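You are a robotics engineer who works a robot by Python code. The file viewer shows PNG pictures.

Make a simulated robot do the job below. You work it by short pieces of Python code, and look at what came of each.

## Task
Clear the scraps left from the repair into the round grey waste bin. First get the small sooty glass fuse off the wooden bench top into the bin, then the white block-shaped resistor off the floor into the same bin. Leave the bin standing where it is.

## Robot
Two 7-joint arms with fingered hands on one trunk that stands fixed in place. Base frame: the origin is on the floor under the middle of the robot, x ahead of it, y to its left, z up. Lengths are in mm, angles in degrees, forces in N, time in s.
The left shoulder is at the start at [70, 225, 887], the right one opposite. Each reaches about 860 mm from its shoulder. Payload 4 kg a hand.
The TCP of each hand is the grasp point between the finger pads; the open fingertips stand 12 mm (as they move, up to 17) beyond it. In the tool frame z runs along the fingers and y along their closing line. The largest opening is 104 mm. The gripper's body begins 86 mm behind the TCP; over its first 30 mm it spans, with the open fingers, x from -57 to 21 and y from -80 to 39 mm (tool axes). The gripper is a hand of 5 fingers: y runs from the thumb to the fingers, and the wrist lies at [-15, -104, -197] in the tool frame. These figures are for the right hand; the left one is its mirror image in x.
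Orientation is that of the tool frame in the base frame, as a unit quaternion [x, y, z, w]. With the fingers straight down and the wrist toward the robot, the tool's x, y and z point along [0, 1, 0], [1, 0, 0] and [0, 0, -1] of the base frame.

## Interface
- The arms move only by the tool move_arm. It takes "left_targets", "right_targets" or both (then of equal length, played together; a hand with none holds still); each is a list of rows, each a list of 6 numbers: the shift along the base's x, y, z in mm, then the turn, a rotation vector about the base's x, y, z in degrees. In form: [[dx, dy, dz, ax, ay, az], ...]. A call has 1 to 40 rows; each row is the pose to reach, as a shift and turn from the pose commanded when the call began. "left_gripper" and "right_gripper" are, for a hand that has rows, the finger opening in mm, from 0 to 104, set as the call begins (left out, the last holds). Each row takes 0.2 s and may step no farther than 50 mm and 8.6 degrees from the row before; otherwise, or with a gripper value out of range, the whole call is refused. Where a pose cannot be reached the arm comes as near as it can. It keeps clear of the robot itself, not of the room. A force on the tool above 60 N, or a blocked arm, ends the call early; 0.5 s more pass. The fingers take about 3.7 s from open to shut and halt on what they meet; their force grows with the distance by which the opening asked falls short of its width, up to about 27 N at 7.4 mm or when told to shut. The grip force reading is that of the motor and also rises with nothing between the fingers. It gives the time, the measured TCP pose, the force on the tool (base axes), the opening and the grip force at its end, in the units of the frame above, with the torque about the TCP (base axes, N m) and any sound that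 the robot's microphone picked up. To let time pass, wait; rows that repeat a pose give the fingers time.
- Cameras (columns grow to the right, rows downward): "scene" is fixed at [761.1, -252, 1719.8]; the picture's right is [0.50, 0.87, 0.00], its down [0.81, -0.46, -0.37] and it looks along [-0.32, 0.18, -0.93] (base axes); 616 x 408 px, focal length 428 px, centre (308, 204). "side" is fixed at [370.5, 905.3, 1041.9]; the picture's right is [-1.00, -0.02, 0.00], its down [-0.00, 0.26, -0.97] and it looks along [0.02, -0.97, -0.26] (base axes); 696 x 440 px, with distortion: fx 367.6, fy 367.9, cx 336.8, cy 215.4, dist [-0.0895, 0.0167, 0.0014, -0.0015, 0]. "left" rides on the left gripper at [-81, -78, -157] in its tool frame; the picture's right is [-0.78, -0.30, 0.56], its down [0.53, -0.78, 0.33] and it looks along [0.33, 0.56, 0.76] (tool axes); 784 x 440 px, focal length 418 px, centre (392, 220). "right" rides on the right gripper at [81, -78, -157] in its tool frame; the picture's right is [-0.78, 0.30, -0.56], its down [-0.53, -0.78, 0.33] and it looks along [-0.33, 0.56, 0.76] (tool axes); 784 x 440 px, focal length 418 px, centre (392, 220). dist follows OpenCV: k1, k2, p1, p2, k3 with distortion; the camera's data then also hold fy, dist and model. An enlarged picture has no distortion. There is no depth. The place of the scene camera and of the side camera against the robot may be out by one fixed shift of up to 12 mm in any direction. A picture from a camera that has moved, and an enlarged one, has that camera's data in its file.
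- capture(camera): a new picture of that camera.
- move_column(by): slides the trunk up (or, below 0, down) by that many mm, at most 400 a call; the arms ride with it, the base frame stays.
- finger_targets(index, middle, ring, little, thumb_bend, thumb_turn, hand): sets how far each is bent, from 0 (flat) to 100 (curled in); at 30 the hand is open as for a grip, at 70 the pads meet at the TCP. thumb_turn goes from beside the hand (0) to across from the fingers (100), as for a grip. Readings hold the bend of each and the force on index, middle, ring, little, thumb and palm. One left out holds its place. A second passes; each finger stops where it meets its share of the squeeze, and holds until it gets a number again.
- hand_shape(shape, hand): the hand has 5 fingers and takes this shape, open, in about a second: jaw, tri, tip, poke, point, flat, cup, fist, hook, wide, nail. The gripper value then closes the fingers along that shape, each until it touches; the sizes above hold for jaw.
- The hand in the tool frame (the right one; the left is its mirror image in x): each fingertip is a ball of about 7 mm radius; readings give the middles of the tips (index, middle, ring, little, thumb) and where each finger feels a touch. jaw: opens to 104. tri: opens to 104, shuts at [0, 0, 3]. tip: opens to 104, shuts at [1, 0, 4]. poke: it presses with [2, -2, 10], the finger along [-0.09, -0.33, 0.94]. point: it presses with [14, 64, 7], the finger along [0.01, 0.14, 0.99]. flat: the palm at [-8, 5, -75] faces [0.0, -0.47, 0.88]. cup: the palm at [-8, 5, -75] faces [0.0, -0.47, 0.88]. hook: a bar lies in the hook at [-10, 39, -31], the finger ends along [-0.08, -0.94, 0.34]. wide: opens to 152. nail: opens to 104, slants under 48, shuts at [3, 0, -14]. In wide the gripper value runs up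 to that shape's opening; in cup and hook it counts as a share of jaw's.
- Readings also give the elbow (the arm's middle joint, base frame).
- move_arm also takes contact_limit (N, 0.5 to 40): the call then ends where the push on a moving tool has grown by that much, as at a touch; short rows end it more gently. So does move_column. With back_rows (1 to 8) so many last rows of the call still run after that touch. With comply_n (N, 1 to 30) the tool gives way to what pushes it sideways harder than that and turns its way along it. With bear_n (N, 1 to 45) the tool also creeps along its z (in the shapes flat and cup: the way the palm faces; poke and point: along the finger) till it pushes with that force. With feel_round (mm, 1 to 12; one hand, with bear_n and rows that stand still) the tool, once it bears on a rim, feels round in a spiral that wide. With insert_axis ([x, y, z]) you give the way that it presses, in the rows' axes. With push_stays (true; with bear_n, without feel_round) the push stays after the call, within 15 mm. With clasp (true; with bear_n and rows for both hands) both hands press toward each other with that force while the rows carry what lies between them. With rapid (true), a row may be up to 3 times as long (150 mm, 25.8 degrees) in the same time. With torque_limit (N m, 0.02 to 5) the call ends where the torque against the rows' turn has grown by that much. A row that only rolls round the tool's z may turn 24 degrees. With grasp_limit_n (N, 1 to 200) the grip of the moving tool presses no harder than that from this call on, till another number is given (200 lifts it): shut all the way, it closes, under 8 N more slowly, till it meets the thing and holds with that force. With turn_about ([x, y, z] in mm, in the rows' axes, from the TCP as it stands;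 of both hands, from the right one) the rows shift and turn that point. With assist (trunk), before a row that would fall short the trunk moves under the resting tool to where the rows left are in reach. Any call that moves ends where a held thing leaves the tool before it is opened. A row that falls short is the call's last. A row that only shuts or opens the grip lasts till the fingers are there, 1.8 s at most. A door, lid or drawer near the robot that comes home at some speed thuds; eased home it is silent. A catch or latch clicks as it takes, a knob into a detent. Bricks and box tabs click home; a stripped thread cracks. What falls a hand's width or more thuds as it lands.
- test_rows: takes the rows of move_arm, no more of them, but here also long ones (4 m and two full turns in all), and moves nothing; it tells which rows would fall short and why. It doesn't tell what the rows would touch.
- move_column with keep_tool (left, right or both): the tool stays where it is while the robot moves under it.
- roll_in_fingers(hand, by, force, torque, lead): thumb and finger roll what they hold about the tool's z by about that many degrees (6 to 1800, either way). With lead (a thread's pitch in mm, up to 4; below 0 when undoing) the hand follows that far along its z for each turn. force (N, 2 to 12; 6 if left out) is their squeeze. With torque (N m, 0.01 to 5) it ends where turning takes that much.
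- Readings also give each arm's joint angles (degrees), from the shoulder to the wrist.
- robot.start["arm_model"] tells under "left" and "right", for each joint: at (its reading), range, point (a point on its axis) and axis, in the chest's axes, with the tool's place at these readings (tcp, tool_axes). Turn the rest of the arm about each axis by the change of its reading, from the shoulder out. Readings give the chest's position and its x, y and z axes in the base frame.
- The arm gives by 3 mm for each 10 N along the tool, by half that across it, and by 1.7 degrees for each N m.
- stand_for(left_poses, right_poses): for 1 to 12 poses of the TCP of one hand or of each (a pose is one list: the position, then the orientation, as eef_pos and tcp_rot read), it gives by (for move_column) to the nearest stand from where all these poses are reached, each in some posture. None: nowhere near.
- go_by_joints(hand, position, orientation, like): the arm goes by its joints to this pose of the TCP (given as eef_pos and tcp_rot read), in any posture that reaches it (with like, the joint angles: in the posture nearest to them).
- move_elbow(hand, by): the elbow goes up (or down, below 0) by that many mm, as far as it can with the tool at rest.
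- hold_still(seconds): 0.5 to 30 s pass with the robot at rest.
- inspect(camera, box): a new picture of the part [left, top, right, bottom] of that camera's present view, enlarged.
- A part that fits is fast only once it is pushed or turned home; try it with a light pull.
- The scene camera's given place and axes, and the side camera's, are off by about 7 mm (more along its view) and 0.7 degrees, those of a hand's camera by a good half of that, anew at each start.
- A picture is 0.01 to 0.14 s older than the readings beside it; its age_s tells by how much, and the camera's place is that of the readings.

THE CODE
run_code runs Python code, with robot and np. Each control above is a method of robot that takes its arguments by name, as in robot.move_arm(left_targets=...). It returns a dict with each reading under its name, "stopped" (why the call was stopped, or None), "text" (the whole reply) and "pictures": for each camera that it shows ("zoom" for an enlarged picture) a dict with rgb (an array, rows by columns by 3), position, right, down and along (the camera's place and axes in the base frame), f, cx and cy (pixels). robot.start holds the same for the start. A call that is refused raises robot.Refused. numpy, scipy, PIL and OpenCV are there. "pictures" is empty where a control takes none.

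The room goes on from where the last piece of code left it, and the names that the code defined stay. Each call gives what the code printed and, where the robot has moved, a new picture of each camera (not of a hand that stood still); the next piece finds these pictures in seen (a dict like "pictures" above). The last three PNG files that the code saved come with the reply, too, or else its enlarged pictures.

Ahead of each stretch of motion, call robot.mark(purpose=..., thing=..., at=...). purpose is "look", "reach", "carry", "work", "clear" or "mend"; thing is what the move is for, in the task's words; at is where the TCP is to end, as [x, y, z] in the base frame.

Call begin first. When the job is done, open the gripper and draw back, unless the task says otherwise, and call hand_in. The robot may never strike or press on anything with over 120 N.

Request:
begin()

```text
The code runs in /workdir/runs/start0.
t: 0.0
left_eef_pos: [563.2, -38.8, 1124.7]
left_tcp_rot: [0.707, 0.707, 0.0, 0.0]
left_wrist_force: [0.3, 0.1, -0.5]
left_moment: [0.01, 0.0, -0.02]
left_grip_width: 103.2
left_finger_force: 0.0
left_shape: jaw
left_bend: [30.0, 30.0, 30.0, 30.0, 30.0, 97.0]
left_finger forces: [0.1, 0.0, 0.0, 0.1, 0.1, 0.1]
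left_fingertips: [[-6.2, 57.9, 2.8], [10.2, 59.0, 3.4], [28.7, 60.5, -0.1], [43.3, 56.9, -18.7], [0.0, -58.6, 1.5]]
left_joint angles: [135.5, -11.7, -77.5, 24.0, -96.4, 101.9, -144.1]
left_elbow: [291.4, 137.5, 1117.3]
right_eef_pos: [436.9, -388.6, 1163.8]
right_tcp_rot: [0.707, 0.707, 0.0, 0.0]
right_wrist_force: [0.7, 0.1, -0.1]
right_moment: [0.01, 0.01, 0.02]
right_grip_width: 103.5
right_finger_force: 0.1
right_shape: jaw
right_bend: [30.0, 30.0, 30.0, 30.0, 30.0, 97.0]
right_finger forces: [0.0, 0.0, 0.1, 0.1, 0.0, 0.0]
right_fingertips: [[6.4, 57.7, 3.5], [-10.8, 58.4, 4.2], [-28.0, 59.1, -0.7], [-43.7, 57.5, -18.7], [-0.4, -58.9, 2.1]]
right_joint angles: [148.5, 48.0, -85.1, 61.7, 93.1, -115.2, 15.0]
right_elbow: [193.2, -456.5, 1087.7]
trunk travel left (down, up): [-382.0, 558.0]
chest position: [-0.8, 0.2, 886.7]
chest axes: [[1.0, -0.0004, -0.0002], [0.0004, 1.0, 0.0002], [0.0002, -0.0002, 1.0]]
at 0 s; pictures: scene, right, left, side
```

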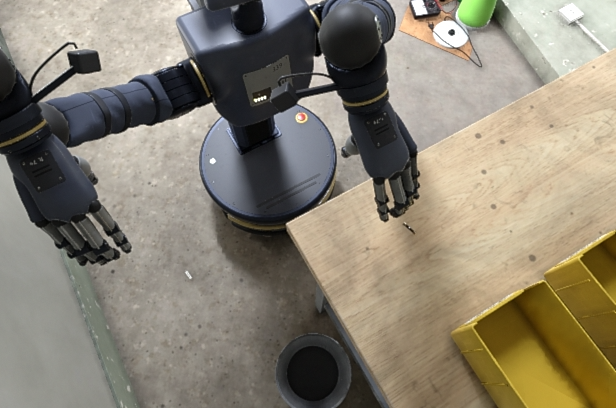

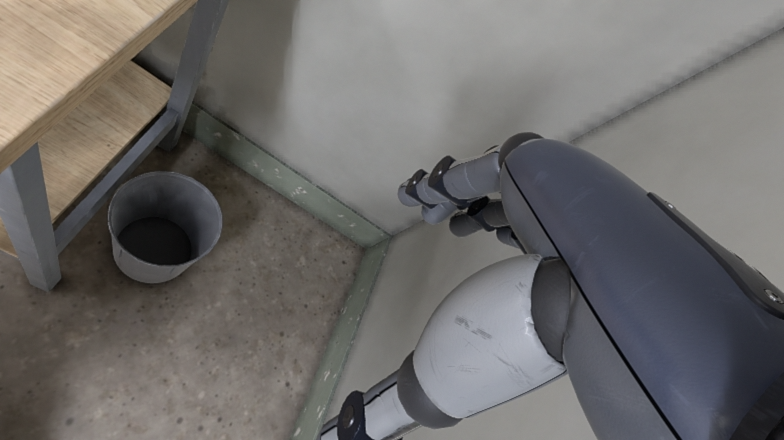

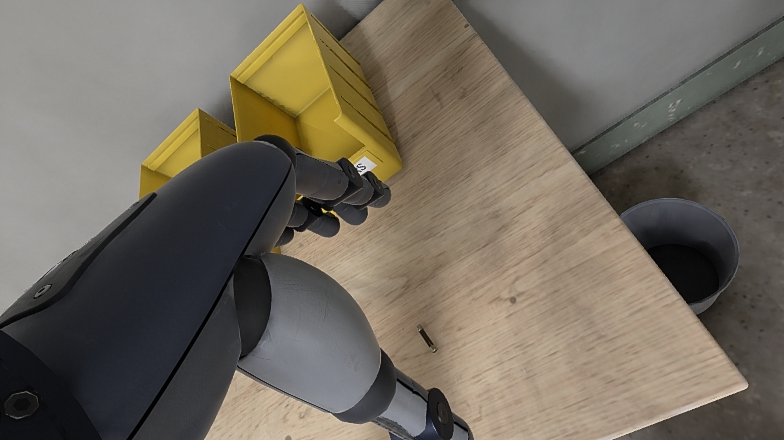

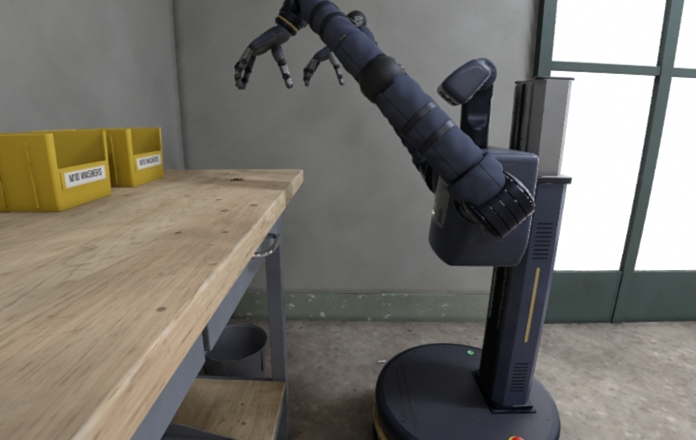

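```python
from PIL import Image
import json
S=robot.start
print(S.keys())
for k,p in S['pictures'].items():
    print(k,{a:(b if a!='rgb' else b.shape) for a,b in p.items()})
print(S['arm_model'])
Z={}
Z['sf']=robot.inspect(camera='scene',box=[378,208,438,248])['pictures']['zoom']
Z['lf']=robot.inspect(camera='left',box=[377,310,477,366])['pictures']['zoom']
Z['sr']=robot.inspect(camera='scene',box=[158,254,218,294])['pictures']['zoom']
for k,p in Z.items():
    print(k,{a:(b if a!='rgb' else b.shape) for a,b in p.items()})
```

```text
dict_keys(['stopped', 'text', 't', 'left_eef_pos', 'left_tcp_rot', 'left_wrist_force', 'left_moment', 'left_grip_width', 'left_finger_force', 'left_shape', 'left_bend', 'left_finger forces', 'left_fingertips', 'left_joint angles', 'left_elbow', 'right_eef_pos', 'right_tcp_rot', 'right_wrist_force', 'right_moment', 'right_grip_width', 'right_finger_force', 'right_shape', 'right_bend', 'right_finger forces', 'right_fingertips', 'right_joint angles', 'right_elbow', 'trunk travel left (down, up)', 'chest position', 'chest axes', 'pictures', 'arm_model'])
scene {'position': array([ 761.1, -252. , 1719.8]), 'right': array([0.4982, 0.8671, 0.    ]), 'down': array([ 0.807 , -0.4637, -0.3657]), 'along': array([-0.3171,  0.1822, -0.9307]), 'f': 427.8, 'cx': 308.0, 'cy': 204.0, 'age_s': 0.038, 'rgb': (408, 616, 3)}
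right {'position': array([ 359.4, -306.2, 1320. ]), 'right': array([ 0.2951, -0.7767,  0.5564]), 'down': array([-0.7773, -0.5338, -0.3328]), 'along': array([ 0.5555, -0.3344, -0.7613]), 'f': 418.0, 'cx': 392.0, 'cy': 220.0, 'age_s': 0.04, 'rgb': (440, 784, 3)}
left {'position': array([ 485.6, -120.6, 1282.6]), 'right': array([-0.2965, -0.7759, -0.5568]), 'down': array([-0.7768,  0.5351, -0.332 ]), 'along': array([ 0.5556,  0.3341, -0.7614]), 'f': 418.0, 'cx': 392.0, 'cy': 220.0, 'age_s': 0.05, 'rgb': (440, 784, 3)}
side {'position': array([ 370.5,  905.3, 1041.9]), 'right': array([-0.9998, -0.0183,  0.    ]), 'down': array([-0.0047,  0.2592, -0.9658]), 'along': array([ 0.0176, -0.9657, -0.2592]), 'f': 367.6, 'cx': 336.8, 'cy': 215.4, 'fy': 367.9, 'dist': array([-0.0895,  0.0167,  0.0014, -0.0015,  0.    ]), 'model': 'radial', 'age_s': 0.045, 'rgb': (440, 696, 3)}
{'left': {'at': [135.51, -11.74, -77.52, 23.96, -96.42, 101.95, -144.08], 'range': [[-66.0, 170.0], [-23.0, 147.0], [-147.0, 147.0], [2.0, 144.0], [-164.0, 164.0], [-115.0, 115.0], [-172.0, 172.0]], 'point': [[69.9, 155.2, 0.0], [69.9, 225.2, 0.0], [137.8, 205.0, 69.2], [290.4, 139.0, 230.8], [351.7, 97.8, 300.0], [458.7, -23.2, 435.4], [491.8, -23.2, 391.5]], 'axis': [[0.0, -1.0, 0.0002], [-0.7135, 0.0001, 0.7006], [-0.686, 0.2033, -0.6987], [0.6659, -0.2117, -0.7154], [-0.5077, 0.574, -0.6424], [0.4688, 0.8097, 0.353], [-0.6021, 0.0005, 0.7984]], 'slides': [False, False, False, False, False, False, False], 'tcp': [563.2, -38.3, 238.2], 'tool_axes': [[0.0005, 1.0, -0.0002], [1.0, -0.0005, 0.0003], [0.0003, -0.0002, -1.0]]}, 'right': {'at': [148.46, 48.05, -85.06, 61.72, 93.1, -115.17, 15.02], 'range': [[-66.0, 170.0], [-23.0, 147.0], [-147.0, 147.0], [2.0, 144.0], [-164.0, 164.0], [-115.0, 115.0], [-172.0, 172.0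]], 'point': [[69.9, -154.8, 0.1], [69.9, -224.8, 0.1], [104.5, -298.4, 56.5], [191.5, -456.9, 201.7], [238.6, -453.0, 291.2], [331.8, -403.6, 473.7], [364.9, -403.6, 429.8]], 'axis': [[0.0, -1.0, 0.0002], [0.8523, -0.0001, -0.523], [0.3496, -0.7436, 0.5699], [-0.8827, -0.0575, 0.4665], [0.4423, 0.2344, 0.8657], [0.2066, -0.9659, 0.156], [0.6018, -0.0002, -0.7986]], 'slides': [False, False, False, False, False, False, False], 'tcp': [436.3, -388.7, 276.5], 'tool_axes': [[0.0003, 1.0, 0.0], [1.0, -0.0003, 0.0], [0.0, 0.0, -1.0]]}}
sf {'position': array([ 761.1, -252. , 1719.8]), 'right': array([0.4982, 0.8671, 0.    ]), 'down': array([ 0.807 , -0.4637, -0.3657]), 'along': array([-0.3171,  0.1822, -0.9307]), 'f': 4363.5, 'cx': -712.0, 'cy': -40.8, 'age_s': 0.038, 'rgb': (408, 616, 3)}
lf {'position': array([ 485.6, -120.6, 1282.6]), 'right': array([-0.2965, -0.7759, -0.5568]), 'down': array([-0.7768,  0.5351, -0.332 ]), 'along': array([ 0.5556,  0.3341, -0.7614]), 'f': 3277.2, 'cx': 117.6, 'cy': -705.1, 'age_s': 0.05, 'rgb': (440, 784, 3)}
sr {'position': array([ 761.1, -252. , 1719.8]), 'right': array([0.4982, 0.8671, 0.    ]), 'down': array([ 0.807 , -0.4637, -0.3657]), 'along': array([-0.3171,  0.1822, -0.9307]), 'f': 4363.5, 'cx': 1532.0, 'cy': -510.0, 'age_s': 0.038, 'rgb': (408, 616, 3)}
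at 0 s; pictures: 002_zoom.png, 003_zoom.png, 004_zoom.png
```

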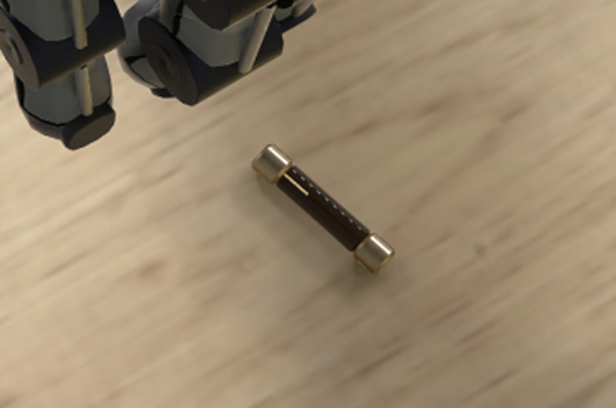

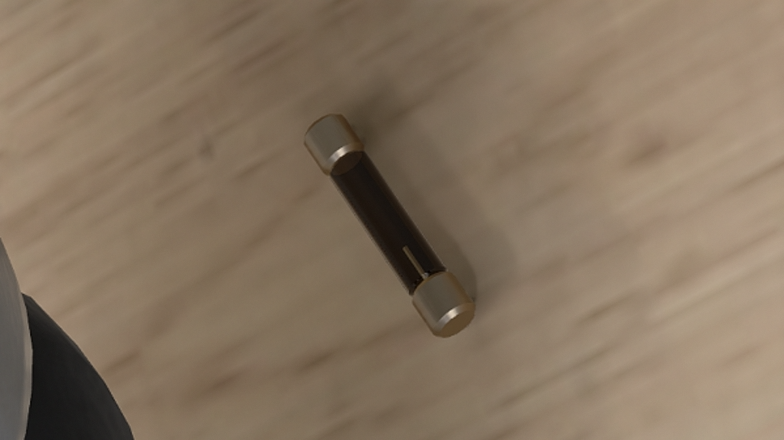

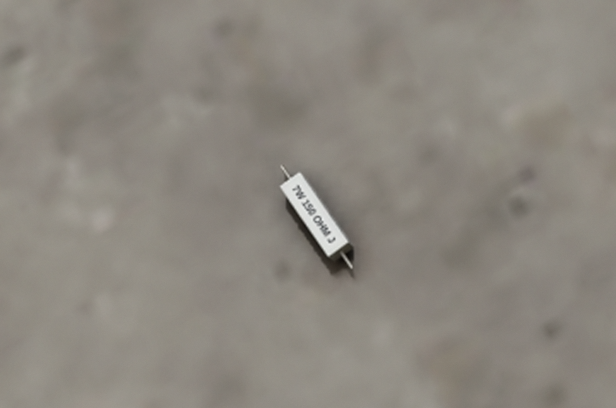

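```python
def ray(p,u,v):
    d=np.array(p['along'])+np.array(p['right'])*(u-p['cx'])/p['f']+np.array(p['down'])*(v-p['cy'])/p.get('fy',p['f'])
    if 'dist' in p:
        import cv2
        K=np.array([[p['f'],0,p['cx']],[0,p['fy'],p['cy']],[0,0,1]])
        x,y=cv2.undistortPoints(np.array([[[u,v]]],float),K,np.array(p['dist']))[0,0]
        d=np.array(p['along'])+np.array(p['right'])*x+np.array(p['down'])*y
    return np.array(p['position'],float),d/np.linalg.norm(d)
def atz(p,u,v,z):
    o,d=ray(p,u,v); return o+d*(z-o[2])/d[2]
def tri(*rs):
    A=np.zeros((3,3));b=np.zeros(3)
    for o,d in rs:
        M=np.eye(3)-np.outer(d,d);A+=M;b+=M@o
    x=np.linalg.solve(A,b)
    return x,[float(np.linalg.norm(np.cross(x-o,d))) for o,d in rs]
def proj(p,x):
    r=np.array(x)-p['position'];z=r@p['along']
    return np.array([p['cx']+p['f']*(r@p['right'])/z,p['cy']+p.get('fy',p['f'])*(r@p['down'])/z])
np.set_printoptions(precision=1,suppress=True)
print(tri(ray(Z['sf'],271,163),ray(Z['lf'],444,304)))
print(tri(ray(Z['sf'],375,252),ray(Z['lf'],333,144)))
Z['df']=robot.inspect(camera='side',box=[220,155,320,218])['pictures']['zoom']
Z['sb']=robot.inspect(camera='scene',box=[240,310,390,408])['pictures']['zoom']
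Z['rb']=robot.inspect(camera='right',box=[50,160,280,290])['pictures']['zoom']
```

```text
(array([612.3,  65. , 876.8]), [0.4710426850955289, 0.4710426850956088])
(array([638.7,  71.8, 878.4]), [0.41548891447191455, 0.4154889144719962])
at 0 s; pictures: 005_zoom.png, 006_zoom.png, 007_zoom.png
```

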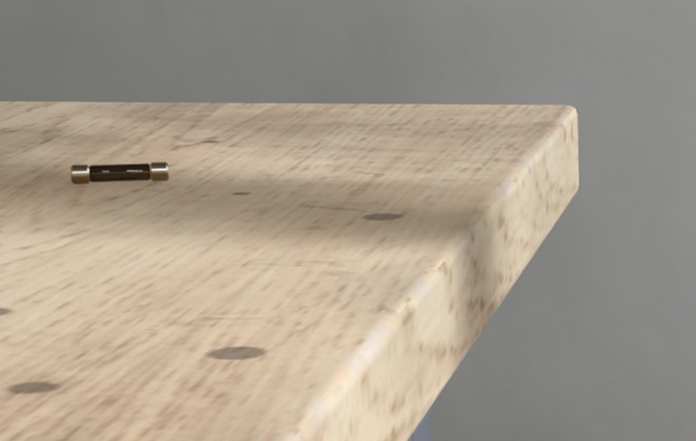

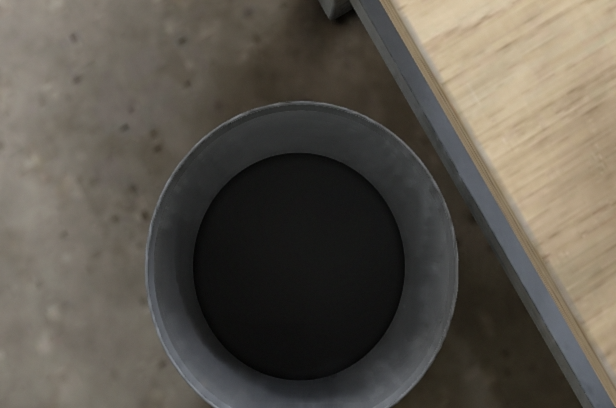

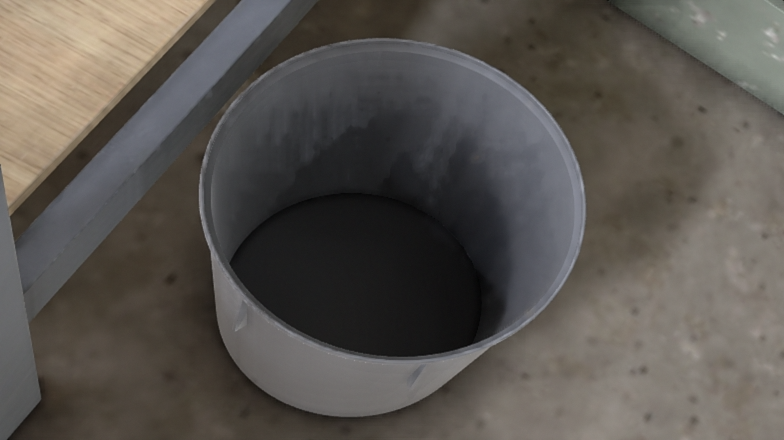

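```python
print('fuse',tri(ray(Z['sf'],271,163),ray(Z['lf'],444,304),ray(Z['df'],160,172)))
print(tri(ray(Z['sf'],375,252),ray(Z['lf'],333,144),ray(Z['df'],80,174)))
P=S['pictures']
print('corner',tri(ray(P['scene'],286,226),ray(P['left'],748,385),ray(Z['df'],575,106)))
from scipy.optimize import least_squares
sp=[(300,101),(146,265),(458,262),(190,152),(414,152),(390,404),(214,404),(160,340),(440,340)]
rp=[(380,39),(199,195),(586,212),(400,363),(260,76),(520,85),(240,298),(540,312)]
def res(q):
    r=[]
    for p,pts in ((Z['sb'],sp),(Z['rb'],rp)):
        for u,v in pts:
            x=atz(p,u,v,q[2]);r.append(np.hypot(x[0]-q[0],x[1]-q[1])-q[3])
    return r
f=least_squares(res,[800,-250,250,120]);print('bin',f.x,f.fun)
for z in (0,9):
  print('res',atz(Z['sr'],290,180,z),atz(Z['sr'],339,249,z),atz(Z['sr'],281,165,z),atz(Z['sr'],352,268,z))
  print([atz(Z['sr'],u,v,z) for u,v in ((280,186),(300,172),(349,242),(329,257))])
for u,v in ((286,226),(387,405),(615,50)): print('bench',atz(P['scene'],u,v,874))
for u,v in ((748,385),(453,0),(605,438)): print('bench L',atz(P['left'],u,v,874))
for u,v in ((365,248),(310,438),(195,138),(50,290)): print('floor R',atz(P['right'],u,v,0))
for u,v in ((137,405),(85,270),(322,312)): print('floor S',atz(P['scene'],u,v,0))
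for u,v in ((451,333),(547,280)): print('yellow',atz(P['scene'],u,v,874),atz(P['scene'],u,v,950))
print('yellowL',atz(P['left'],402,169,874))
```

```text
fuse (array([610. ,  56. , 898.6]), [6.147765212667328, 4.374595558637771, 2.8926797669993354])
(array([635.6,  62.9, 898.9]), [6.204861945518812, 4.35245598571109, 3.0449022897252087])
corner (array([ 490.6, -153.3,  892.3]), [7.661052712357407, 5.9908949430639025, 2.5899406694890494])
bin [ 767.6 -230.3  251.6  122. ] [-7.9  3.9 -4.9 -2.5 -8.6  0.8  6.   7.2 -3.5  4.5  7.5 -6.7 -1.8  8.6
 -2.   5.9 -6.3]
res [ 184.7 -492.     0. ] [ 219.8 -486.4    0. ] [ 177.4 -492.6    0. ] [ 229.3 -485.1   -0. ]
[array([ 185. , -496.4,    0. ]), array([ 183.7, -487.2,    0. ]), array([ 219.2, -481.8,    0. ]), array([ 220.8, -491.2,    0. ])]
res [ 187.7 -490.7    9. ] [ 222.7 -485.2    9. ] [ 180.4 -491.4    9. ] [ 232.1 -483.8    9. ]
[array([ 188. , -495.1,    9. ]), array([ 186.8, -486. ,    9. ]), array([ 222.1, -480.6,    9. ]), array([ 223.6, -489.9,    9. ])]
bench [ 492.8 -150.7  874. ]
bench [ 879.3 -156.5  874. ]
bench [496.4 776.2 874. ]
bench L [ 484.5 -155.1  874. ]
bench L [1049.1 -157.8  874. ]
bench L [485.4 -47.6 874. ]
floor R [1139.6 -821.6    0. ]
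floor R [ 476.  -888.3    0. ]
floor R [1143.1 -118.3    0. ]
floor R [550.2 -86.6   0. ]
floor S [ 547.3 -848.3    0. ]
floor S [ -26.9 -846.7    0. ]
floor S [597.9 -94.8   0. ]
yellow [836.5  17.9 874. ] [829.7  -6.3 950. ]
yellow [850.  244.3 874. ] [842.  199.7 950. ]
yellowL [843.6  18.7 874. ]
at 0 s; pictures: none, as the robot has not moved
```

```python
from scipy.spatial.transform import Rotation as R
from PIL import ImageDraw
def tips(s,h):
    return np.array(s[h+'_eef_pos'])+R.from_quat(s[h+'_tcp_rot']).apply(np.array(s[h+'_fingertips']))
def draw(p,pts,name,rad=7):
    im=Image.fromarray(p['rgb']).copy();d=ImageDraw.Draw(im)
    for x in pts:
        u,v=proj(p,x);r=rad*p['f']/((np.array(x)-p['position'])@p['along'])
        if r>0: d.ellipse([u-r,v-r,u+r,v+r],outline=(255,0,0))
    im.save(name)
Z['dt']=robot.inspect(camera='side',box=[225,30,355,112])['pictures']['zoom']
Z['st']=robot.inspect(camera='scene',box=[310,135,450,228])['pictures']['zoom']
Z['lt']=robot.inspect(camera='left',box=[250,150,420,245])['pictures']['zoom']
T=np.vstack([tips(S,'left'),tips(S,'right')])
draw(Z['dt'],T,'a.png');draw(Z['st'],T,'b.png');draw(Z['lt'],T[:5],'c.png')
```

```text
at 0 s; pictures: a.png, b.png, c.png
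```

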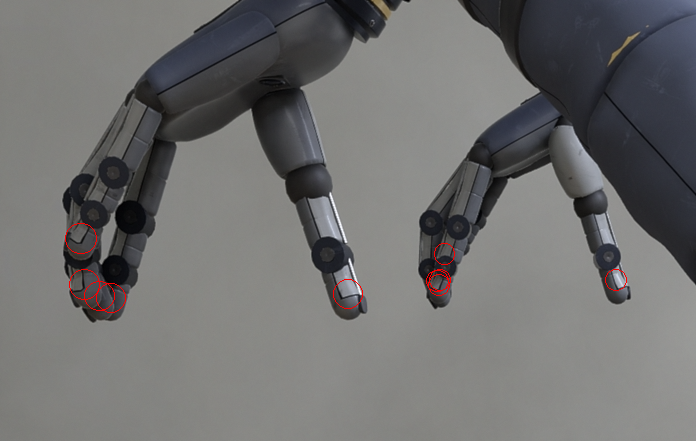

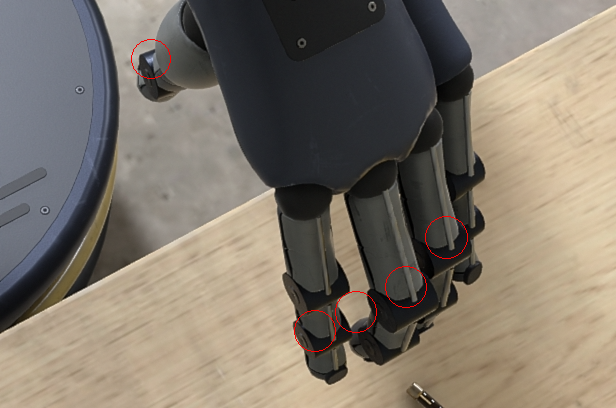

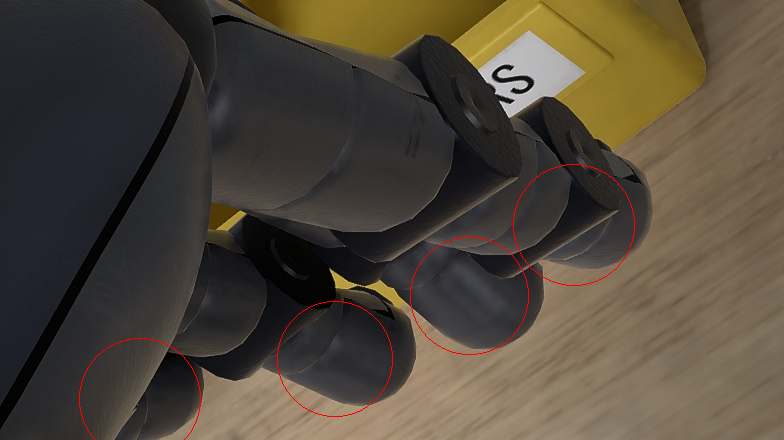

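```python
OFF={'scene':np.array([8,25])/Z['st']['f'],'side':np.array([0,10])/Z['dt']['f'],'left':np.array([19,-13])/Z['lt']['f']}
def cor(p,cam,k=1):
    q=dict(p);q['cx']=p['cx']+k*OFF[cam][0]*p['f'];q['cy']=p['cy']+k*OFF[cam][1]*p['f'];return q
for k in (0.7,1):
    sf,lf,df=cor(Z['sf'],'scene',k),cor(Z['lf'],'left',k),cor(Z['df'],'side',k)
    print('fuse',tri(ray(sf,271,163),ray(lf,444,304),ray(df,160,172)))
    print(tri(ray(sf,375,252),ray(lf,333,144),ray(df,80,174)))
    print('corner',tri(ray(cor(P['scene'],'scene',k),286,226),ray(cor(P['left'],'left',k),748,385),ray(df,575,106)))
    sr=cor(Z['sr'],'scene',k);print('res',atz(sr,290,180,9),atz(sr,339,249,9))
R0=R.from_quat([0.7071068,0.7071068,0,0])
def ori(yaw,pitch=0): # yaw: heading of tool y; pitch>0: fingers lean forward
    return R.from_euler('z',yaw,degrees=True)*R.from_euler('y',-pitch,degrees=True)*R0
def pose(p,yaw,pitch=0): return [float(a) for a in p]+[float(a) for a in ori(yaw,pitch).as_quat()]
for nm,ps in (('fuse',pose([620,63,890],104.5)),('fuse2',pose([620,63,890],-75.5)),('bin',pose([755,-245,190],0)),('bin20',pose([755,-245,190],20)),('res',pose([190,-485,0],99)),('res2',pose([190,-485,0],-81))):
    print(nm,robot.stand_for(right_poses=[ps])['text'])
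Z['rt']=robot.inspect(camera='right',box=[370,140,550,241])['pictures']['zoom']
Z['st2']=robot.inspect(camera='scene',box=[10,160,170,266])['pictures']['zoom']
Z['db']=robot.inspect(camera='side',box=[170,300,390,439])['pictures']['zoom']
draw(Z['rt'],T[5:],'a.png');draw(Z['st2'],T,'b.png');draw(Z['db'],[],'c.png')
```

```text
fuse (array([606.6,  57.5, 903.1]), [2.0598889220951304, 2.810232156463626, 1.3796622068800903])
(array([632. ,  64.6, 903.3]), [2.2392250821958637, 2.87375602032864, 1.4197395830691137])
corner (array([ 488.1, -151.3,  897.7]), [3.2999077014821707, 3.944380444448834, 1.339913588050992])
res [ 170.1 -488.5    9. ] [ 205.3 -483.     9. ]
fuse (array([605.2,  58.1, 905. ]), [0.5266320240938921, 2.1481215261776203, 1.9731096833685577])
(array([630.5,  65.3, 905.2]), [0.7030234684334172, 2.2476434594159778, 1.8962288609617892])
corner (array([ 487. , -150.4,  900.1]), [1.5946045086924063, 3.1118144898895514, 1.8074213321679629])
res [ 162.5 -487.6    9. ] [ 197.8 -482.     9. ]
fuse by: None
fuse2 by: None
bin by: None
bin20 by: None
res by: -300.0
res2 by: -300.0
at 0 s; pictures: scene, side, a.png, b.png, c.png
```

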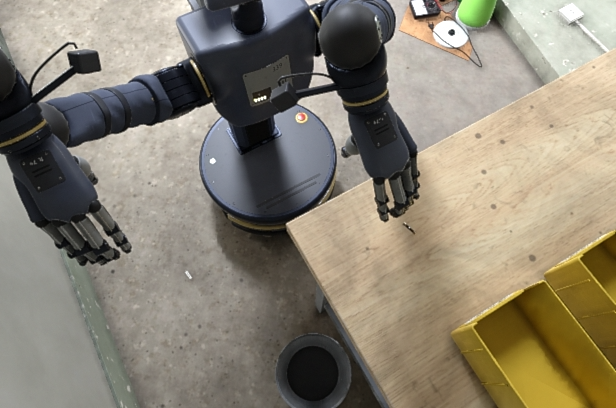

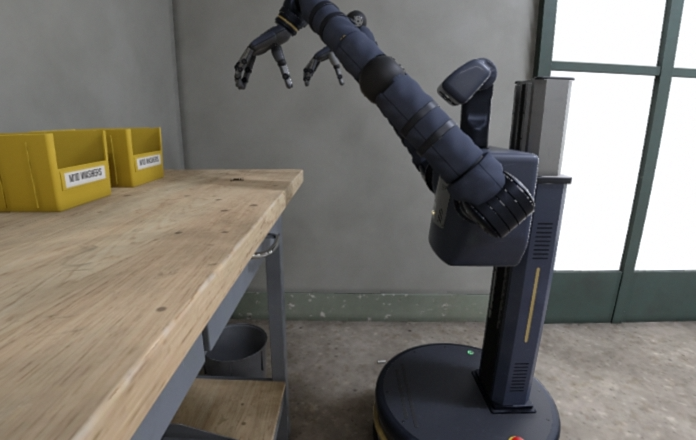

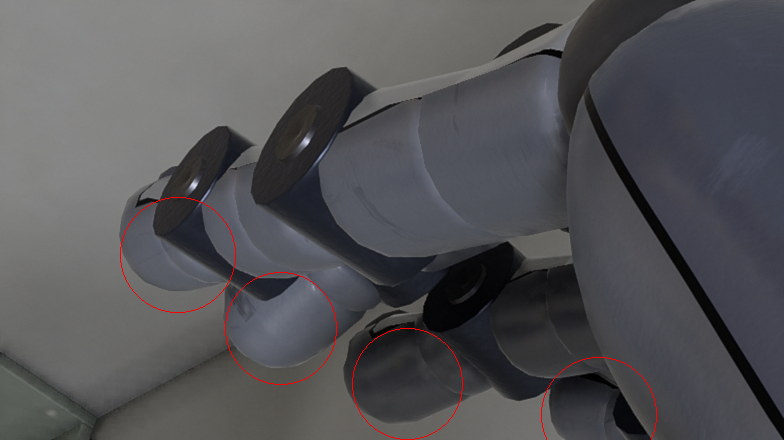

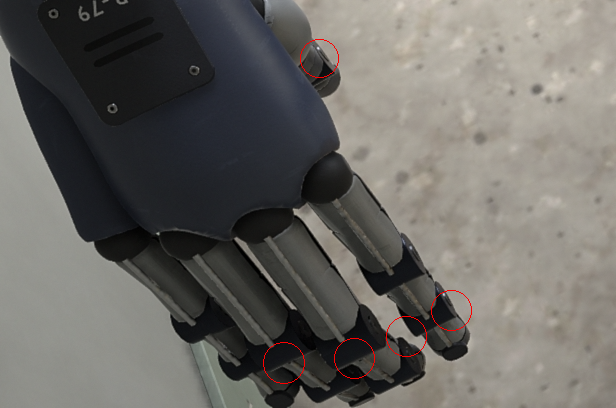

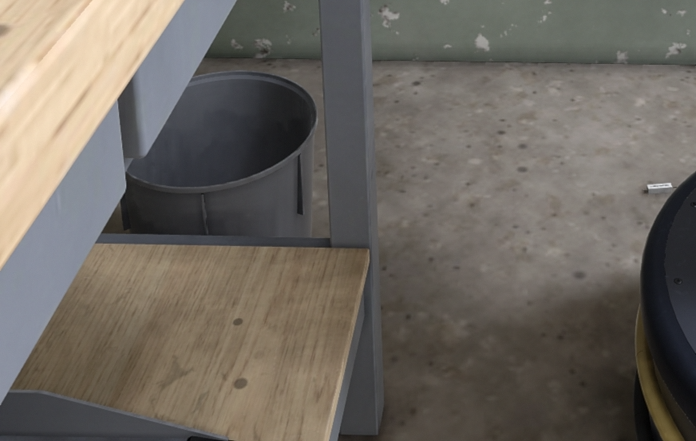

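```python
AM=S['arm_model']
def fk(h,q,cz=886.7):
    m=AM[h];Rm=np.eye(3);t=np.zeros(3);pts=[]
    for i in range(7):
        p=np.array(m['point'][i]);a=np.array(m['axis'][i]);a=a/np.linalg.norm(a)
        pts.append(Rm@p+t)
        Ri=R.from_rotvec(a*np.radians(q[i]-m['at'][i])).as_matrix()
        t=t+Rm@(p-Ri@p);Rm=Rm@Ri
    c=np.array([-0.4,0.1,cz])
    return Rm@np.array(m['tcp'])+t+c,Rm@np.array(m['tool_axes']).T,np.array(pts)+c
def ik(h,p,Rt,q0,cz=886.7,w=0.01,mg=2):
    lo,hi=np.array(AM[h]['range']).T;lo=lo+mg;hi=hi-mg
    q0=np.clip(np.array(q0,float),lo+1e-3,hi-1e-3)
    def f(q):
        x,Rm,_=fk(h,q,cz)
        return np.r_[x-p,300*R.from_matrix(Rm@Rt.as_matrix().T).as_rotvec(),w*(q-q0)]
    r=least_squares(f,q0,bounds=(lo,hi),max_nfev=60)
    return r.x,np.linalg.norm(r.fun[:3]),np.degrees(np.linalg.norm(r.fun[3:6])/300)
qR=np.array(S['right_joint angles']);qL=np.array(S['left_joint angles'])
print(fk('right',qR)[0],fk('left',qL)[0])
rng=np.random.default_rng(0)
def allik(h,p,Rt,cz,n=10):
    lo,hi=np.array(AM[h]['range']).T;out=[]
    for i in range(n):
        q,e,a=ik(h,np.array(p,float),Rt,rng.uniform(lo,hi) if i else (qR if h=='right' else qL),cz,w=0.003)
        out.append((e+a*5,q))
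    out.sort(key=lambda x:x[0]);return out
for nm,p,o,cz in (('fuse',[618,62,900],ori(105),1090),('fuse',[618,62,900],ori(90),1090),('bin',[755,-245,190],ori(0),505),('bin',[740,-260,260],ori(0,20),505)):
    print(nm)
    for e,q in allik('right',p,o,cz,6)[:4]: print('  ',round(e,1),q,fk('right',q,cz)[2][[3,5]].ravel())
```

```text
[ 435.8 -388.4 1163.4] [ 562.9  -38.2 1125. ]
fuse
   0.0 [ 85.5  -0.7 -73.8  36.9 108.8 -82.4 -69.3] [ 398.7 -201.7 1070.   659.4  -35.1 1097.2]
   0.0 [ 105.4   -7.2 -142.2   36.9    2.8   69.8   91.7] [ 387.8 -171.2 1161.7  659.5  -35.1 1097.2]
   23.2 [ 95.4 -21.  145.   11.6  73.9  89.1  87.1] [ 381.8 -117.1 1103.4  679.8  -29.6 1096.8]
   23.2 [  95.4  -21.   145.    11.5 -106.1  -89.1  -92.9] [ 381.8 -117.1 1103.3  679.8  -29.6 1096.8]
fuse
   0.0 [ 83.8   6.4 -74.5  52.3 103.  -72.2 -48.4] [ 398.2 -242.6 1059.9  632.9  -42.5 1097.2]
   0.0 [ 72.1  -0.5 -44.7  52.3  74.3 -86.6 -48.8] [ 387.8 -208.1 1002.3  632.9  -42.5 1097.2]
   0.0 [ 72.6  -0.  -46.   52.3  75.6 -85.9 -48.6] [ 388.5 -210.3 1004.5  632.9  -42.5 1097.2]
   61.1 [ 114.7    0.5 -145.    63.4 -162.   -44.   -89.5] [ 376.2 -216.2 1213.1  611.5  -63.8 1079.2]
bin
   0.0 [ 98.2 -12.  143.   51.5  76.9  27.4 133.9] [ 393.7 -167.8  535.7  650.5 -259.9  387.2]
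   0.0 [ 62.1  22.6 -48.1  51.5  39.3 -59.9  20.2] [ 350.2 -337.8  372.   650.5 -259.9  387.2]
   0.0 [ 73.5  27.8 -77.9  51.5  58.4 -50.7  29.9] [ 359.2 -361.5  423.5  650.5 -259.9  387.2]
   0.0 [ 78.6  28.3 -90.2  51.5  66.1 -46.4  32.9] [ 363.6 -363.6  445.8  650.5 -259.9  387.2]
bin
   0.0 [ 78.3  44.1 -88.5  79.9  34.8 -41.8  61.4] [ 315.2 -440.1  454.9  574.4 -274.9  409.6]
   0.0 [107.7 -21.  139.5  79.9 144.   34.1  72.3] [ 372.  -118.5  585.9  574.4 -274.9  409.6]
   0.0 [107.7 -21.  139.5  79.9 144.   34.1  72.3] [ 372.  -118.5  585.9  574.4 -274.9  409.6]
   0.0 [ 107.9   33.5 -139.9   79.9   31.9  -26.2  101.7] [ 342.7 -396.3  577.3  574.4 -274.9  409.6]
at 0 s; pictures: none, as the robot has not moved
```

```python
for nm,ps in (('fuse90',pose([618,62,900],90)),('fuse60',pose([618,62,900],60)),('fuse0',pose([618,62,900],0)),('fuse105p',pose([618,62,900],105,15)),('fuse105 near',pose([560,0,900],105)),('bin',pose([740,-260,300],0)),('bin20',pose([740,-260,300],0,20)),('bin20',pose([750,-250,200],0,20)),('bin0',pose([720,-250,220],0,0)),('bin10',pose([750,-250,200],0,10))):
    print(nm,robot.stand_for(right_poses=[ps])['text'])
print('L',robot.stand_for(left_poses=[pose([618,62,900],-75)])['text'])
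def row(s,h,p,o):
    return [float(a) for a in np.r_[np.array(p)-s[h+'_eef_pos'],(o*R.from_quat(s[h+'_tcp_rot']).inv()).as_rotvec(degrees=True)]]
print(robot.test_rows(right_targets=[row(S,'right',[500,-300,1100],ori(45)),row(S,'right',[618,62,980],ori(105)),row(S,'right',[618,62,900],ori(105))],left_targets=[row(S,'left',[330,350,1125],ori(0))]*3)['text'])
print(robot.test_rows(right_targets=[row(S,'right',[600,-400,900],ori(0)),row(S,'right',[700,-350,500],ori(0)),row(S,'right',[750,-250,200],ori(0,10))],left_targets=[row(S,'left',[330,350,1125],ori(0))]*3)['text'])
```

```text
fuse90 by: 200.0
fuse60 by: 200.0
fuse0 by: 200.0
fuse105p by: None
fuse105 near by: 200.0
bin by: -300.0
bin20 by: -300.0
bin20 by: -300.0
bin0 by: -300.0
bin10 by: -300.0
L by: 200.0
right hand would fall short: row 2, 3 (row 2: joint 4 at its end (1 is at the shoulder); short by 70.0 mm and 11.0 degrees; the last pose is in reach with the trunk moved by 50.0 mm; with assist the robot looks for a place from which the rows are in reach)
left fingertips at the last pose, as now bent (base frame): [[388.0, 344.0, 1122.0], [389.0, 361.0, 1121.0], [390.0, 378.0, 1125.0], [387.0, 393.0, 1144.0], [271.0, 350.0, 1123.0]]
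right fingertips at the last pose, as now bent (base frame): [[597.0, 116.0, 896.0], [613.0, 122.0, 895.0], [629.0, 126.0, 899.0], [644.0, 128.0, 918.0], [633.0, 5.0, 897.0]]
right hand would fall short: row 3 (row 3: the arm is stretched; short by 165.0 mm and 5.0 degrees; the last pose is in reach with the trunk moved by -300.0 mm; with assist the robot looks for a place from which the rows are in reach)
left fingertips at the last pose, as now bent (base frame): [[388.0, 344.0, 1122.0], [389.0, 361.0, 1121.0], [390.0, 378.0, 1125.0], [387.0, 393.0, 1144.0], [271.0, 350.0, 1123.0]]
right fingertips at the last pose, as now bent (base frame): [[807.0, -244.0, 207.0], [808.0, -261.0, 206.0], [808.0, -278.0, 210.0], [802.0, -293.0, 228.0], [692.0, -250.0, 187.0]]
at 0 s; pictures: scene, side
```

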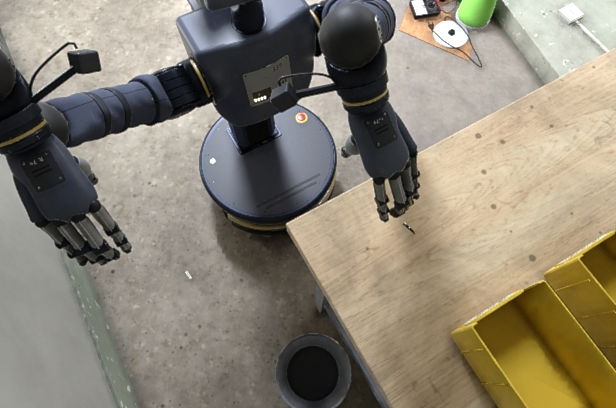

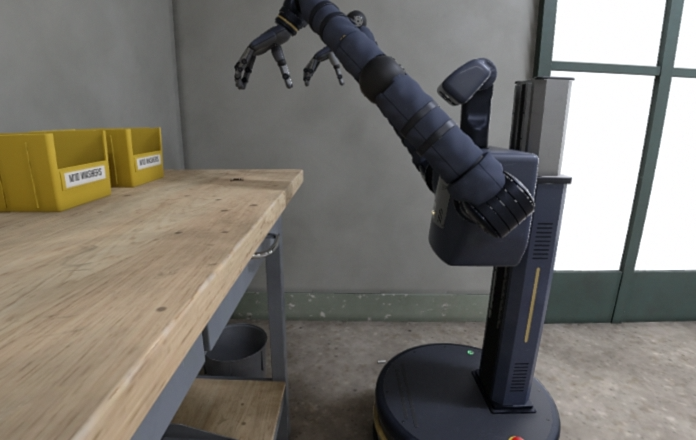

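```python
from scipy.interpolate import PchipInterpolator, CubicSpline
from scipy.spatial.transform import Slerp
def path(s,h,wps,n=None,step=42,astep=7.5):
    ps=np.array([s[h+'_eef_pos']]+[w[0] for w in wps],float)
    rs=R.concatenate([R.from_quat(s[h+'_tcp_rot'])]+[w[1] for w in wps])
    d=[max(np.linalg.norm(ps[i+1]-ps[i])/step,np.degrees((rs[i+1]*rs[i].inv()).magnitude())/astep,1e-3) for i in range(len(wps))]
    u=np.r_[0,np.cumsum(d)];pi=PchipInterpolator(u,ps);sl=Slerp(u,rs)
    N=n or max(2,int(np.ceil(u[-1]))+2)
    while True:
        w=np.minimum(1,np.minimum(np.arange(1,N+1),np.arange(N,0,-1))/3.0)
        t=np.clip(np.cumsum(w)/w.sum()*u[-1],0,u[-1])
        PP=pi(t);RR=sl(t)
        st=np.linalg.norm(np.diff(np.vstack([ps[:1],PP]),axis=0),axis=1).max()
        if st<49 or n: break
        N+=1
    return [row(s,h,PP[i],RR[i]) for i in range(N)],PP,RR
def sim(h,q,PP,RR,cz,every=3):
    for i in range(len(PP)):
        c=cz[i] if np.ndim(cz) else cz
        q,e,a=ik(h,PP[i],RR[i],q,c,w=0.05)
        if i%every==0 or i==len(PP)-1: print(PP[i],q,round(e,1),'elbow',fk(h,q,c)[2][3])
    return q
cz=np.linspace(887,1087,6)
q1=sim('left',qL,[np.array(S['left_eef_pos'])]*6,[R0]*6,cz,9)
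q2=sim('right',qR,[np.array(S['right_eef_pos'])]*6,[R0]*6,cz,9)
rl,PP,RR=path(S,'left',[([350,380,1150],ori(-15))]);sim('left',q1,PP,RR,1087)
rr,PP,RR=path(S,'right',[([530,-230,1080],ori(50)),([618,62,960],ori(105))]);sim('right',q2,PP,RR,1087)
print(len(rl),len(rr))
```

```text
[ 563.2  -38.8 1124.7] [ 135.5  -11.9  -77.6   23.7  -96.4  101.9 -144.2] 0.0 elbow [ 289.9  138.  1117.5]
[ 563.2  -38.8 1124.7] [ 116.     9.2  -82.8   79.3 -101.7   93.2 -110.9] 0.0 elbow [ 363.9  258.6 1233.7]
[ 436.9 -388.6 1163.8] [ 151.4   48.   -90.7   61.4   96.4 -113.    14.7] 0.0 elbow [ 182.7 -456.4 1094. ]
[ 436.9 -388.6 1163.8] [140.3  75.7 -94.9 105.4  95.3 -96.9  29.9] 0.0 elbow [ 135.  -539.6 1163.5]
[ 557.3  -27.2 1125.4] [ 116.1   11.5  -82.4   82.3 -101.2   93.6 -110.7] 0.0 elbow [ 362.2  272.  1233.5]
[ 509.9   65.9 1131. ] [ 116.6   29.5  -78.7  101.3  -96.9   95.7 -112.5] 0.0 elbow [ 333.   370.8 1223.7]
[ 456.6  170.6 1137.3] [ 117.3   49.6  -73.3  114.8  -89.7   97.1 -121.5] 0.0 elbow [ 269.9  464.2 1196.9]
[ 403.3  275.3 1143.7] [ 118.2   69.7  -67.8  119.8  -80.9   98.7 -138. ] 0.0 elbow [ 182.1  528.4 1156.1]
[ 355.9  368.4 1149.3] [ 119.8   85.1  -64.6  116.7  -74.1  102.4 -157. ] 0.0 elbow [ 105.5  552.6 1117.5]
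[ 350.  380. 1150.] [ 120.    86.6  -64.3  115.9  -73.5  103.1 -159.5] 0.0 elbow [  97.4  553.7 1113.1]
[ 441.8 -382.9 1160.2] [139.4  75.4 -95.  105.3  96.2 -95.2  28.2] 0.0 elbow [ 137.3 -539.1 1163.8]
[ 479.5 -329.2 1129.5] [131.9  71.  -96.  103.4 103.2 -83.1  14. ] 0.0 elbow [ 164.7 -530.3 1169.8]
[ 518.8 -254.9 1092. ] [122.   61.8 -95.6  98.5 111.5 -73.   -4. ] 0.0 elbow [ 217.4 -506.2 1177.4]
[ 554.7 -166.9 1051.3] [111.9  48.1 -93.3  89.5 118.4 -68.6 -22.6] 0.0 elbow [ 288.2 -457.  1173.7]
[ 587.9  -60.5 1007.3] [102.8  28.8 -90.3  72.6 123.3 -70.7 -42.4] 0.0 elbow [ 360.9 -366.1 1153.3]
[614.8  47.7 965.4] [ 96.7   3.6 -88.   41.4 126.1 -80.5 -65.5] 0.0 elbow [ 397.8 -225.3 1126.3]
[618.  62. 960.] [ 96.1  -1.2 -87.8  34.1 126.3 -82.9 -69.7] 0.0 elbow [ 397.  -197.9 1123.1]
14 17
at 0 s; pictures: none, as the robot has not moved
```

```python
def show(s,h='right'):
    print('t',s['t'],'stopped',s['stopped'])
    for k in ('eef_pos','tcp_rot','wrist_force','grip_width','finger_force','finger forces','fingertips','joint angles','elbow'): print('  ',k,s[h+'_'+k])
    print('   chest',s['chest position'],s['trunk travel left (down, up)'])
    for k in s:
        if k not in S and k!='pictures': print('   ',k,s[k])
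robot.mark(purpose='reach',thing='small sooty glass fuse',at=[618,62,904])
s=robot.move_column(by=200,keep_tool='both');show(s);show(s,'left')
s=robot.hand_shape(shape='nail',hand='right');show(s)
rr,PP,RR=path(s,'right',[([530,-230,1080],ori(50)),([618,62,955],ori(105))])
rl,_,_=path(s,'left',[([350,330,1150],ori(-20))])
rl=rl+[rl[-1]]*(len(rr)-len(rl))
print(robot.test_rows(right_targets=rr,left_targets=rl)['text'])
```

```text
t 3.4 stopped None
   eef_pos [436.7, -388.6, 1162.3]
   tcp_rot [0.707, 0.707, 0.0, -0.001]
   wrist_force [-0.4, 0.2, 0.2]
   grip_width 103.5
   finger_force 0.1
   finger forces [0.0, 0.0, 0.0, 0.1, 0.1, 0.0]
   fingertips [[6.4, 57.7, 3.5], [-10.8, 58.4, 4.2], [-28.0, 59.1, -0.7], [-43.7, 57.5, -18.7], [-0.4, -58.9, 2.1]]
   joint angles [134.5, 75.7, -87.8, 105.4, 94.4, -98.7, 30.1]
   elbow [141.8, -541.8, 1155.5]
   chest [-0.7, -0.8, 1084.4] [-582.0, 358.0]
t 3.4 stopped None
   eef_pos [563.4, -38.3, 1124.4]
   tcp_rot [0.707, 0.708, 0.0, 0.0]
   wrist_force [0.3, 0.7, -0.1]
   grip_width 103.2
   finger_force 0.1
   finger forces [0.0, 0.1, 0.1, 0.0, 0.1, 0.1]
   fingertips [[-6.2, 57.9, 2.8], [10.2, 59.0, 3.4], [28.7, 60.5, -0.1], [43.3, 56.9, -18.7], [0.0, -58.6, 1.5]]
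   joint angles [116.1, 9.3, -82.5, 79.3, -101.6, 93.5, -111.1]
   elbow [363.6, 261.5, 1232.3]
   chest [-0.7, -0.8, 1084.4] [-582.0, 358.0]
t 4.3 stopped None
   eef_pos [436.3, -389.1, 1163.8]
   tcp_rot [0.707, 0.707, 0.0, 0.0]
   wrist_force [-0.3, 0.4, 0.3]
   grip_width 99.1
   finger_force 0.1
   finger forces [0.0, 0.0, 0.0, 0.0, 0.0, 0.1]
   fingertips [[-0.4, 57.6, 2.8], [-9.0, -3.0, -42.6], [-24.8, -7.3, -52.0], [-35.8, -9.3, -55.8], [-0.4, -58.9, 2.1]]
   joint angles [134.6, 75.6, -87.8, 105.3, 94.4, -98.8, 30.1]
   elbow [141.8, -541.8, 1155.5]
   chest [-0.9, -0.7, 1084.4] [-582.0, 358.0]
every row is in reach
left fingertips at the last pose, as now bent (base frame): [[403.0, 305.0, 1148.0], [410.0, 321.0, 1147.0], [417.0, 336.0, 1151.0], [419.0, 352.0, 1170.0], [295.0, 351.0, 1149.0]]
right fingertips at the last pose, as now bent (base frame): [[603.0, 118.0, 951.0], [628.0, 61.0, 997.0], [644.0, 62.0, 1006.0], [655.0, 63.0, 1010.0], [633.0, 5.0, 952.0]]
at 4 s; pictures: scene, right, side
```

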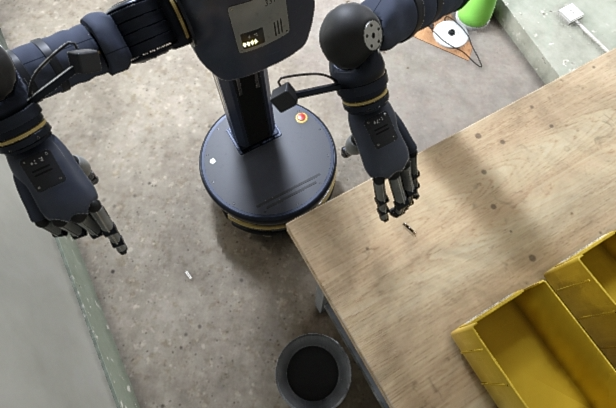

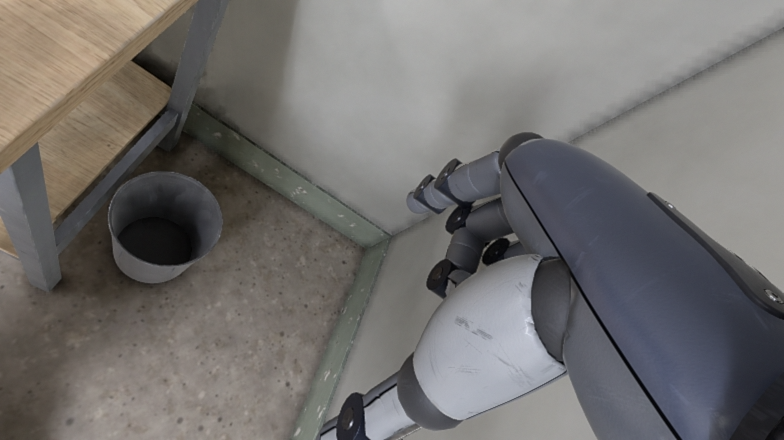

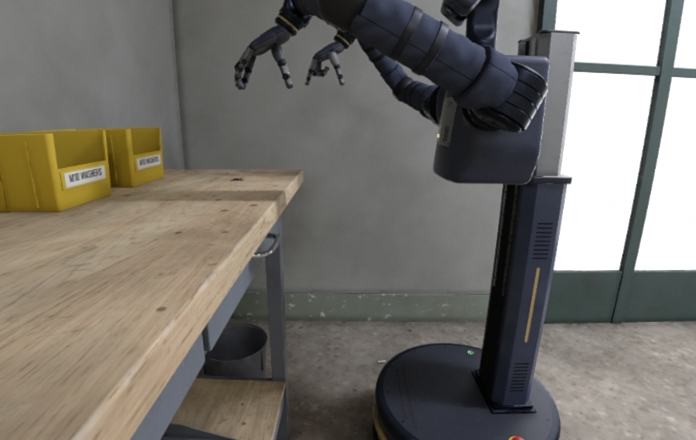

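```python
rr,PP,RR=path(s,'right',[([530,-230,1075],ori(50)),([620,62,935],ori(105.5))])
rl,_,_=path(s,'left',[([350,330,1150],ori(-20))])
rl=rl+[rl[-1]]*(len(rr)-len(rl))
robot.mark(purpose='reach',thing='small sooty glass fuse',at=[620,62,935])
s=robot.move_arm(right_targets=rr,left_targets=rl,right_gripper=17);show(s);show(s,'left')
s1=s
```

```text
t 8.2 stopped None
   eef_pos [618.5, 62.4, 935.9]
   tcp_rot [-0.136, 0.991, -0.002, 0.0]
   wrist_force [-0.3, 0.5, 0.0]
   grip_width 16.8
   finger_force 0.0
   finger forces [0.0, 0.1, 0.0, 0.0, 0.1, 0.0]
   fingertips [[3.0, 15.6, -14.1], [-9.6, -3.0, -46.7], [-25.4, -7.1, -55.2], [-36.3, -8.5, -62.0], [3.7, -15.8, -15.3]]
   joint angles [92.8, -1.3, -84.1, 34.4, 121.3, -82.7, -70.3]
   elbow [399.9, -200.2, 1101.2]
   chest [1.1, 1.5, 1085.8] [-582.0, 358.0]
    left joints allow a turn about the tool's z of [10.0, -70.0]
    right joints allow a turn about the tool's z of [160.0, 0.0]
t 8.2 stopped None
   eef_pos [352.4, 330.4, 1150.8]
   tcp_rot [0.819, 0.574, -0.002, -0.001]
   wrist_force [-0.5, 0.1, -0.2]
   grip_width 103.7
   finger_force 0.0
   finger forces [0.0, 0.0, 0.0, 0.0, 0.0, 0.0]
   fingertips [[-6.2, 57.9, 2.8], [10.2, 59.0, 3.4], [28.7, 60.5, -0.1], [43.3, 56.9, -18.7], [0.0, -58.6, 1.5]]
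   joint angles [117.3, 81.5, -60.7, 119.2, -70.8, 101.5, -154.5]
   elbow [123.1, 549.0, 1126.1]
   chest [1.1, 1.5, 1085.8] [-582.0, 358.0]
    left joints allow a turn about the tool's z of [10.0, -70.0]
    right joints allow a turn about the tool's z of [160.0, 0.0]
at 8 s; pictures: scene, right, left, side
```

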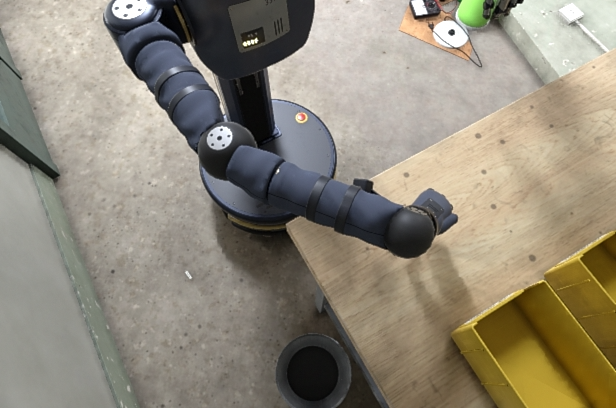

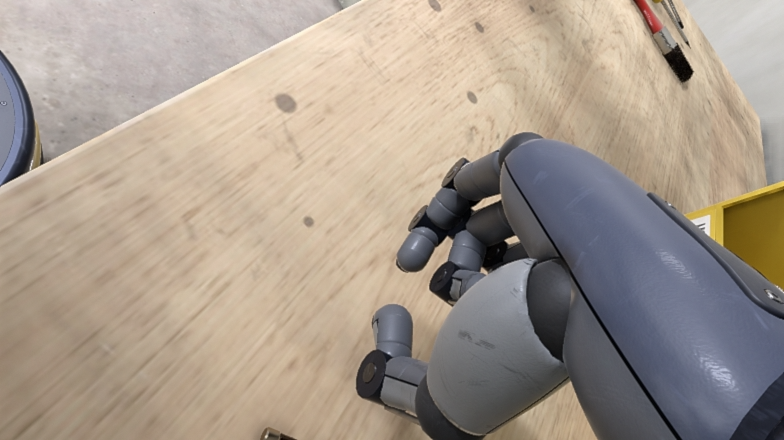

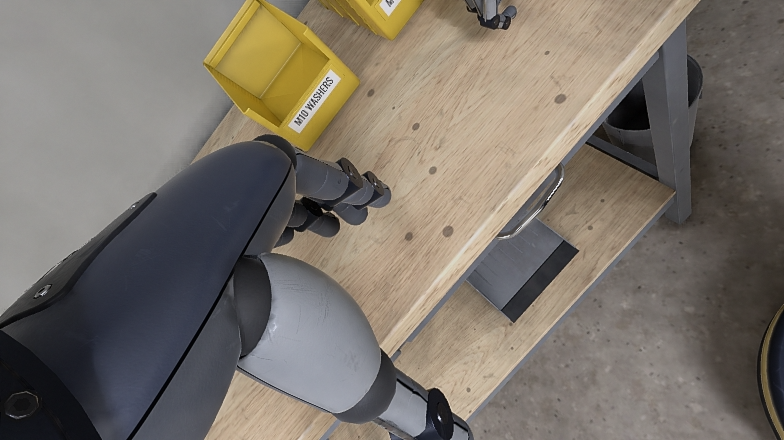

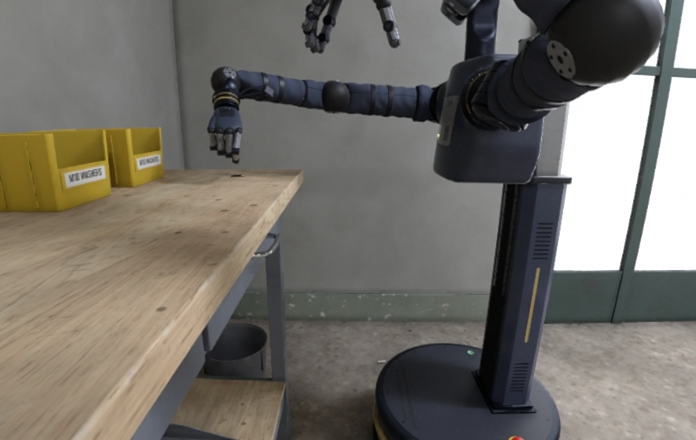

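```python
Z['df2']=robot.inspect(camera='side',box=[200,135,300,198])['pictures']['zoom']
r_=robot.inspect(camera='right',box=[220,290,486,440]);Z['rf2']=r_['pictures']['zoom'];print(r_['text'])
Z['lf2']=robot.inspect(camera='left',box=[450,0,620,95])['pictures']['zoom']
print(proj(cor(Z['df2'],'side'),[605,58,905]),proj(cor(Z['df2'],'side'),[630.5,65,905]))
print(proj(seen['right'],[605,58,905]),atz(seen['right'],270,435,904))
```

```text
2.93 times; it has an f, cx and cy of its own
[307.4 313.3] [227.3 316.4]
[328.7 294.9] [623.6  -4.4 904. ]
at 8 s; pictures: 041_zoom.png, 042_zoom.png, 043_zoom.png
```

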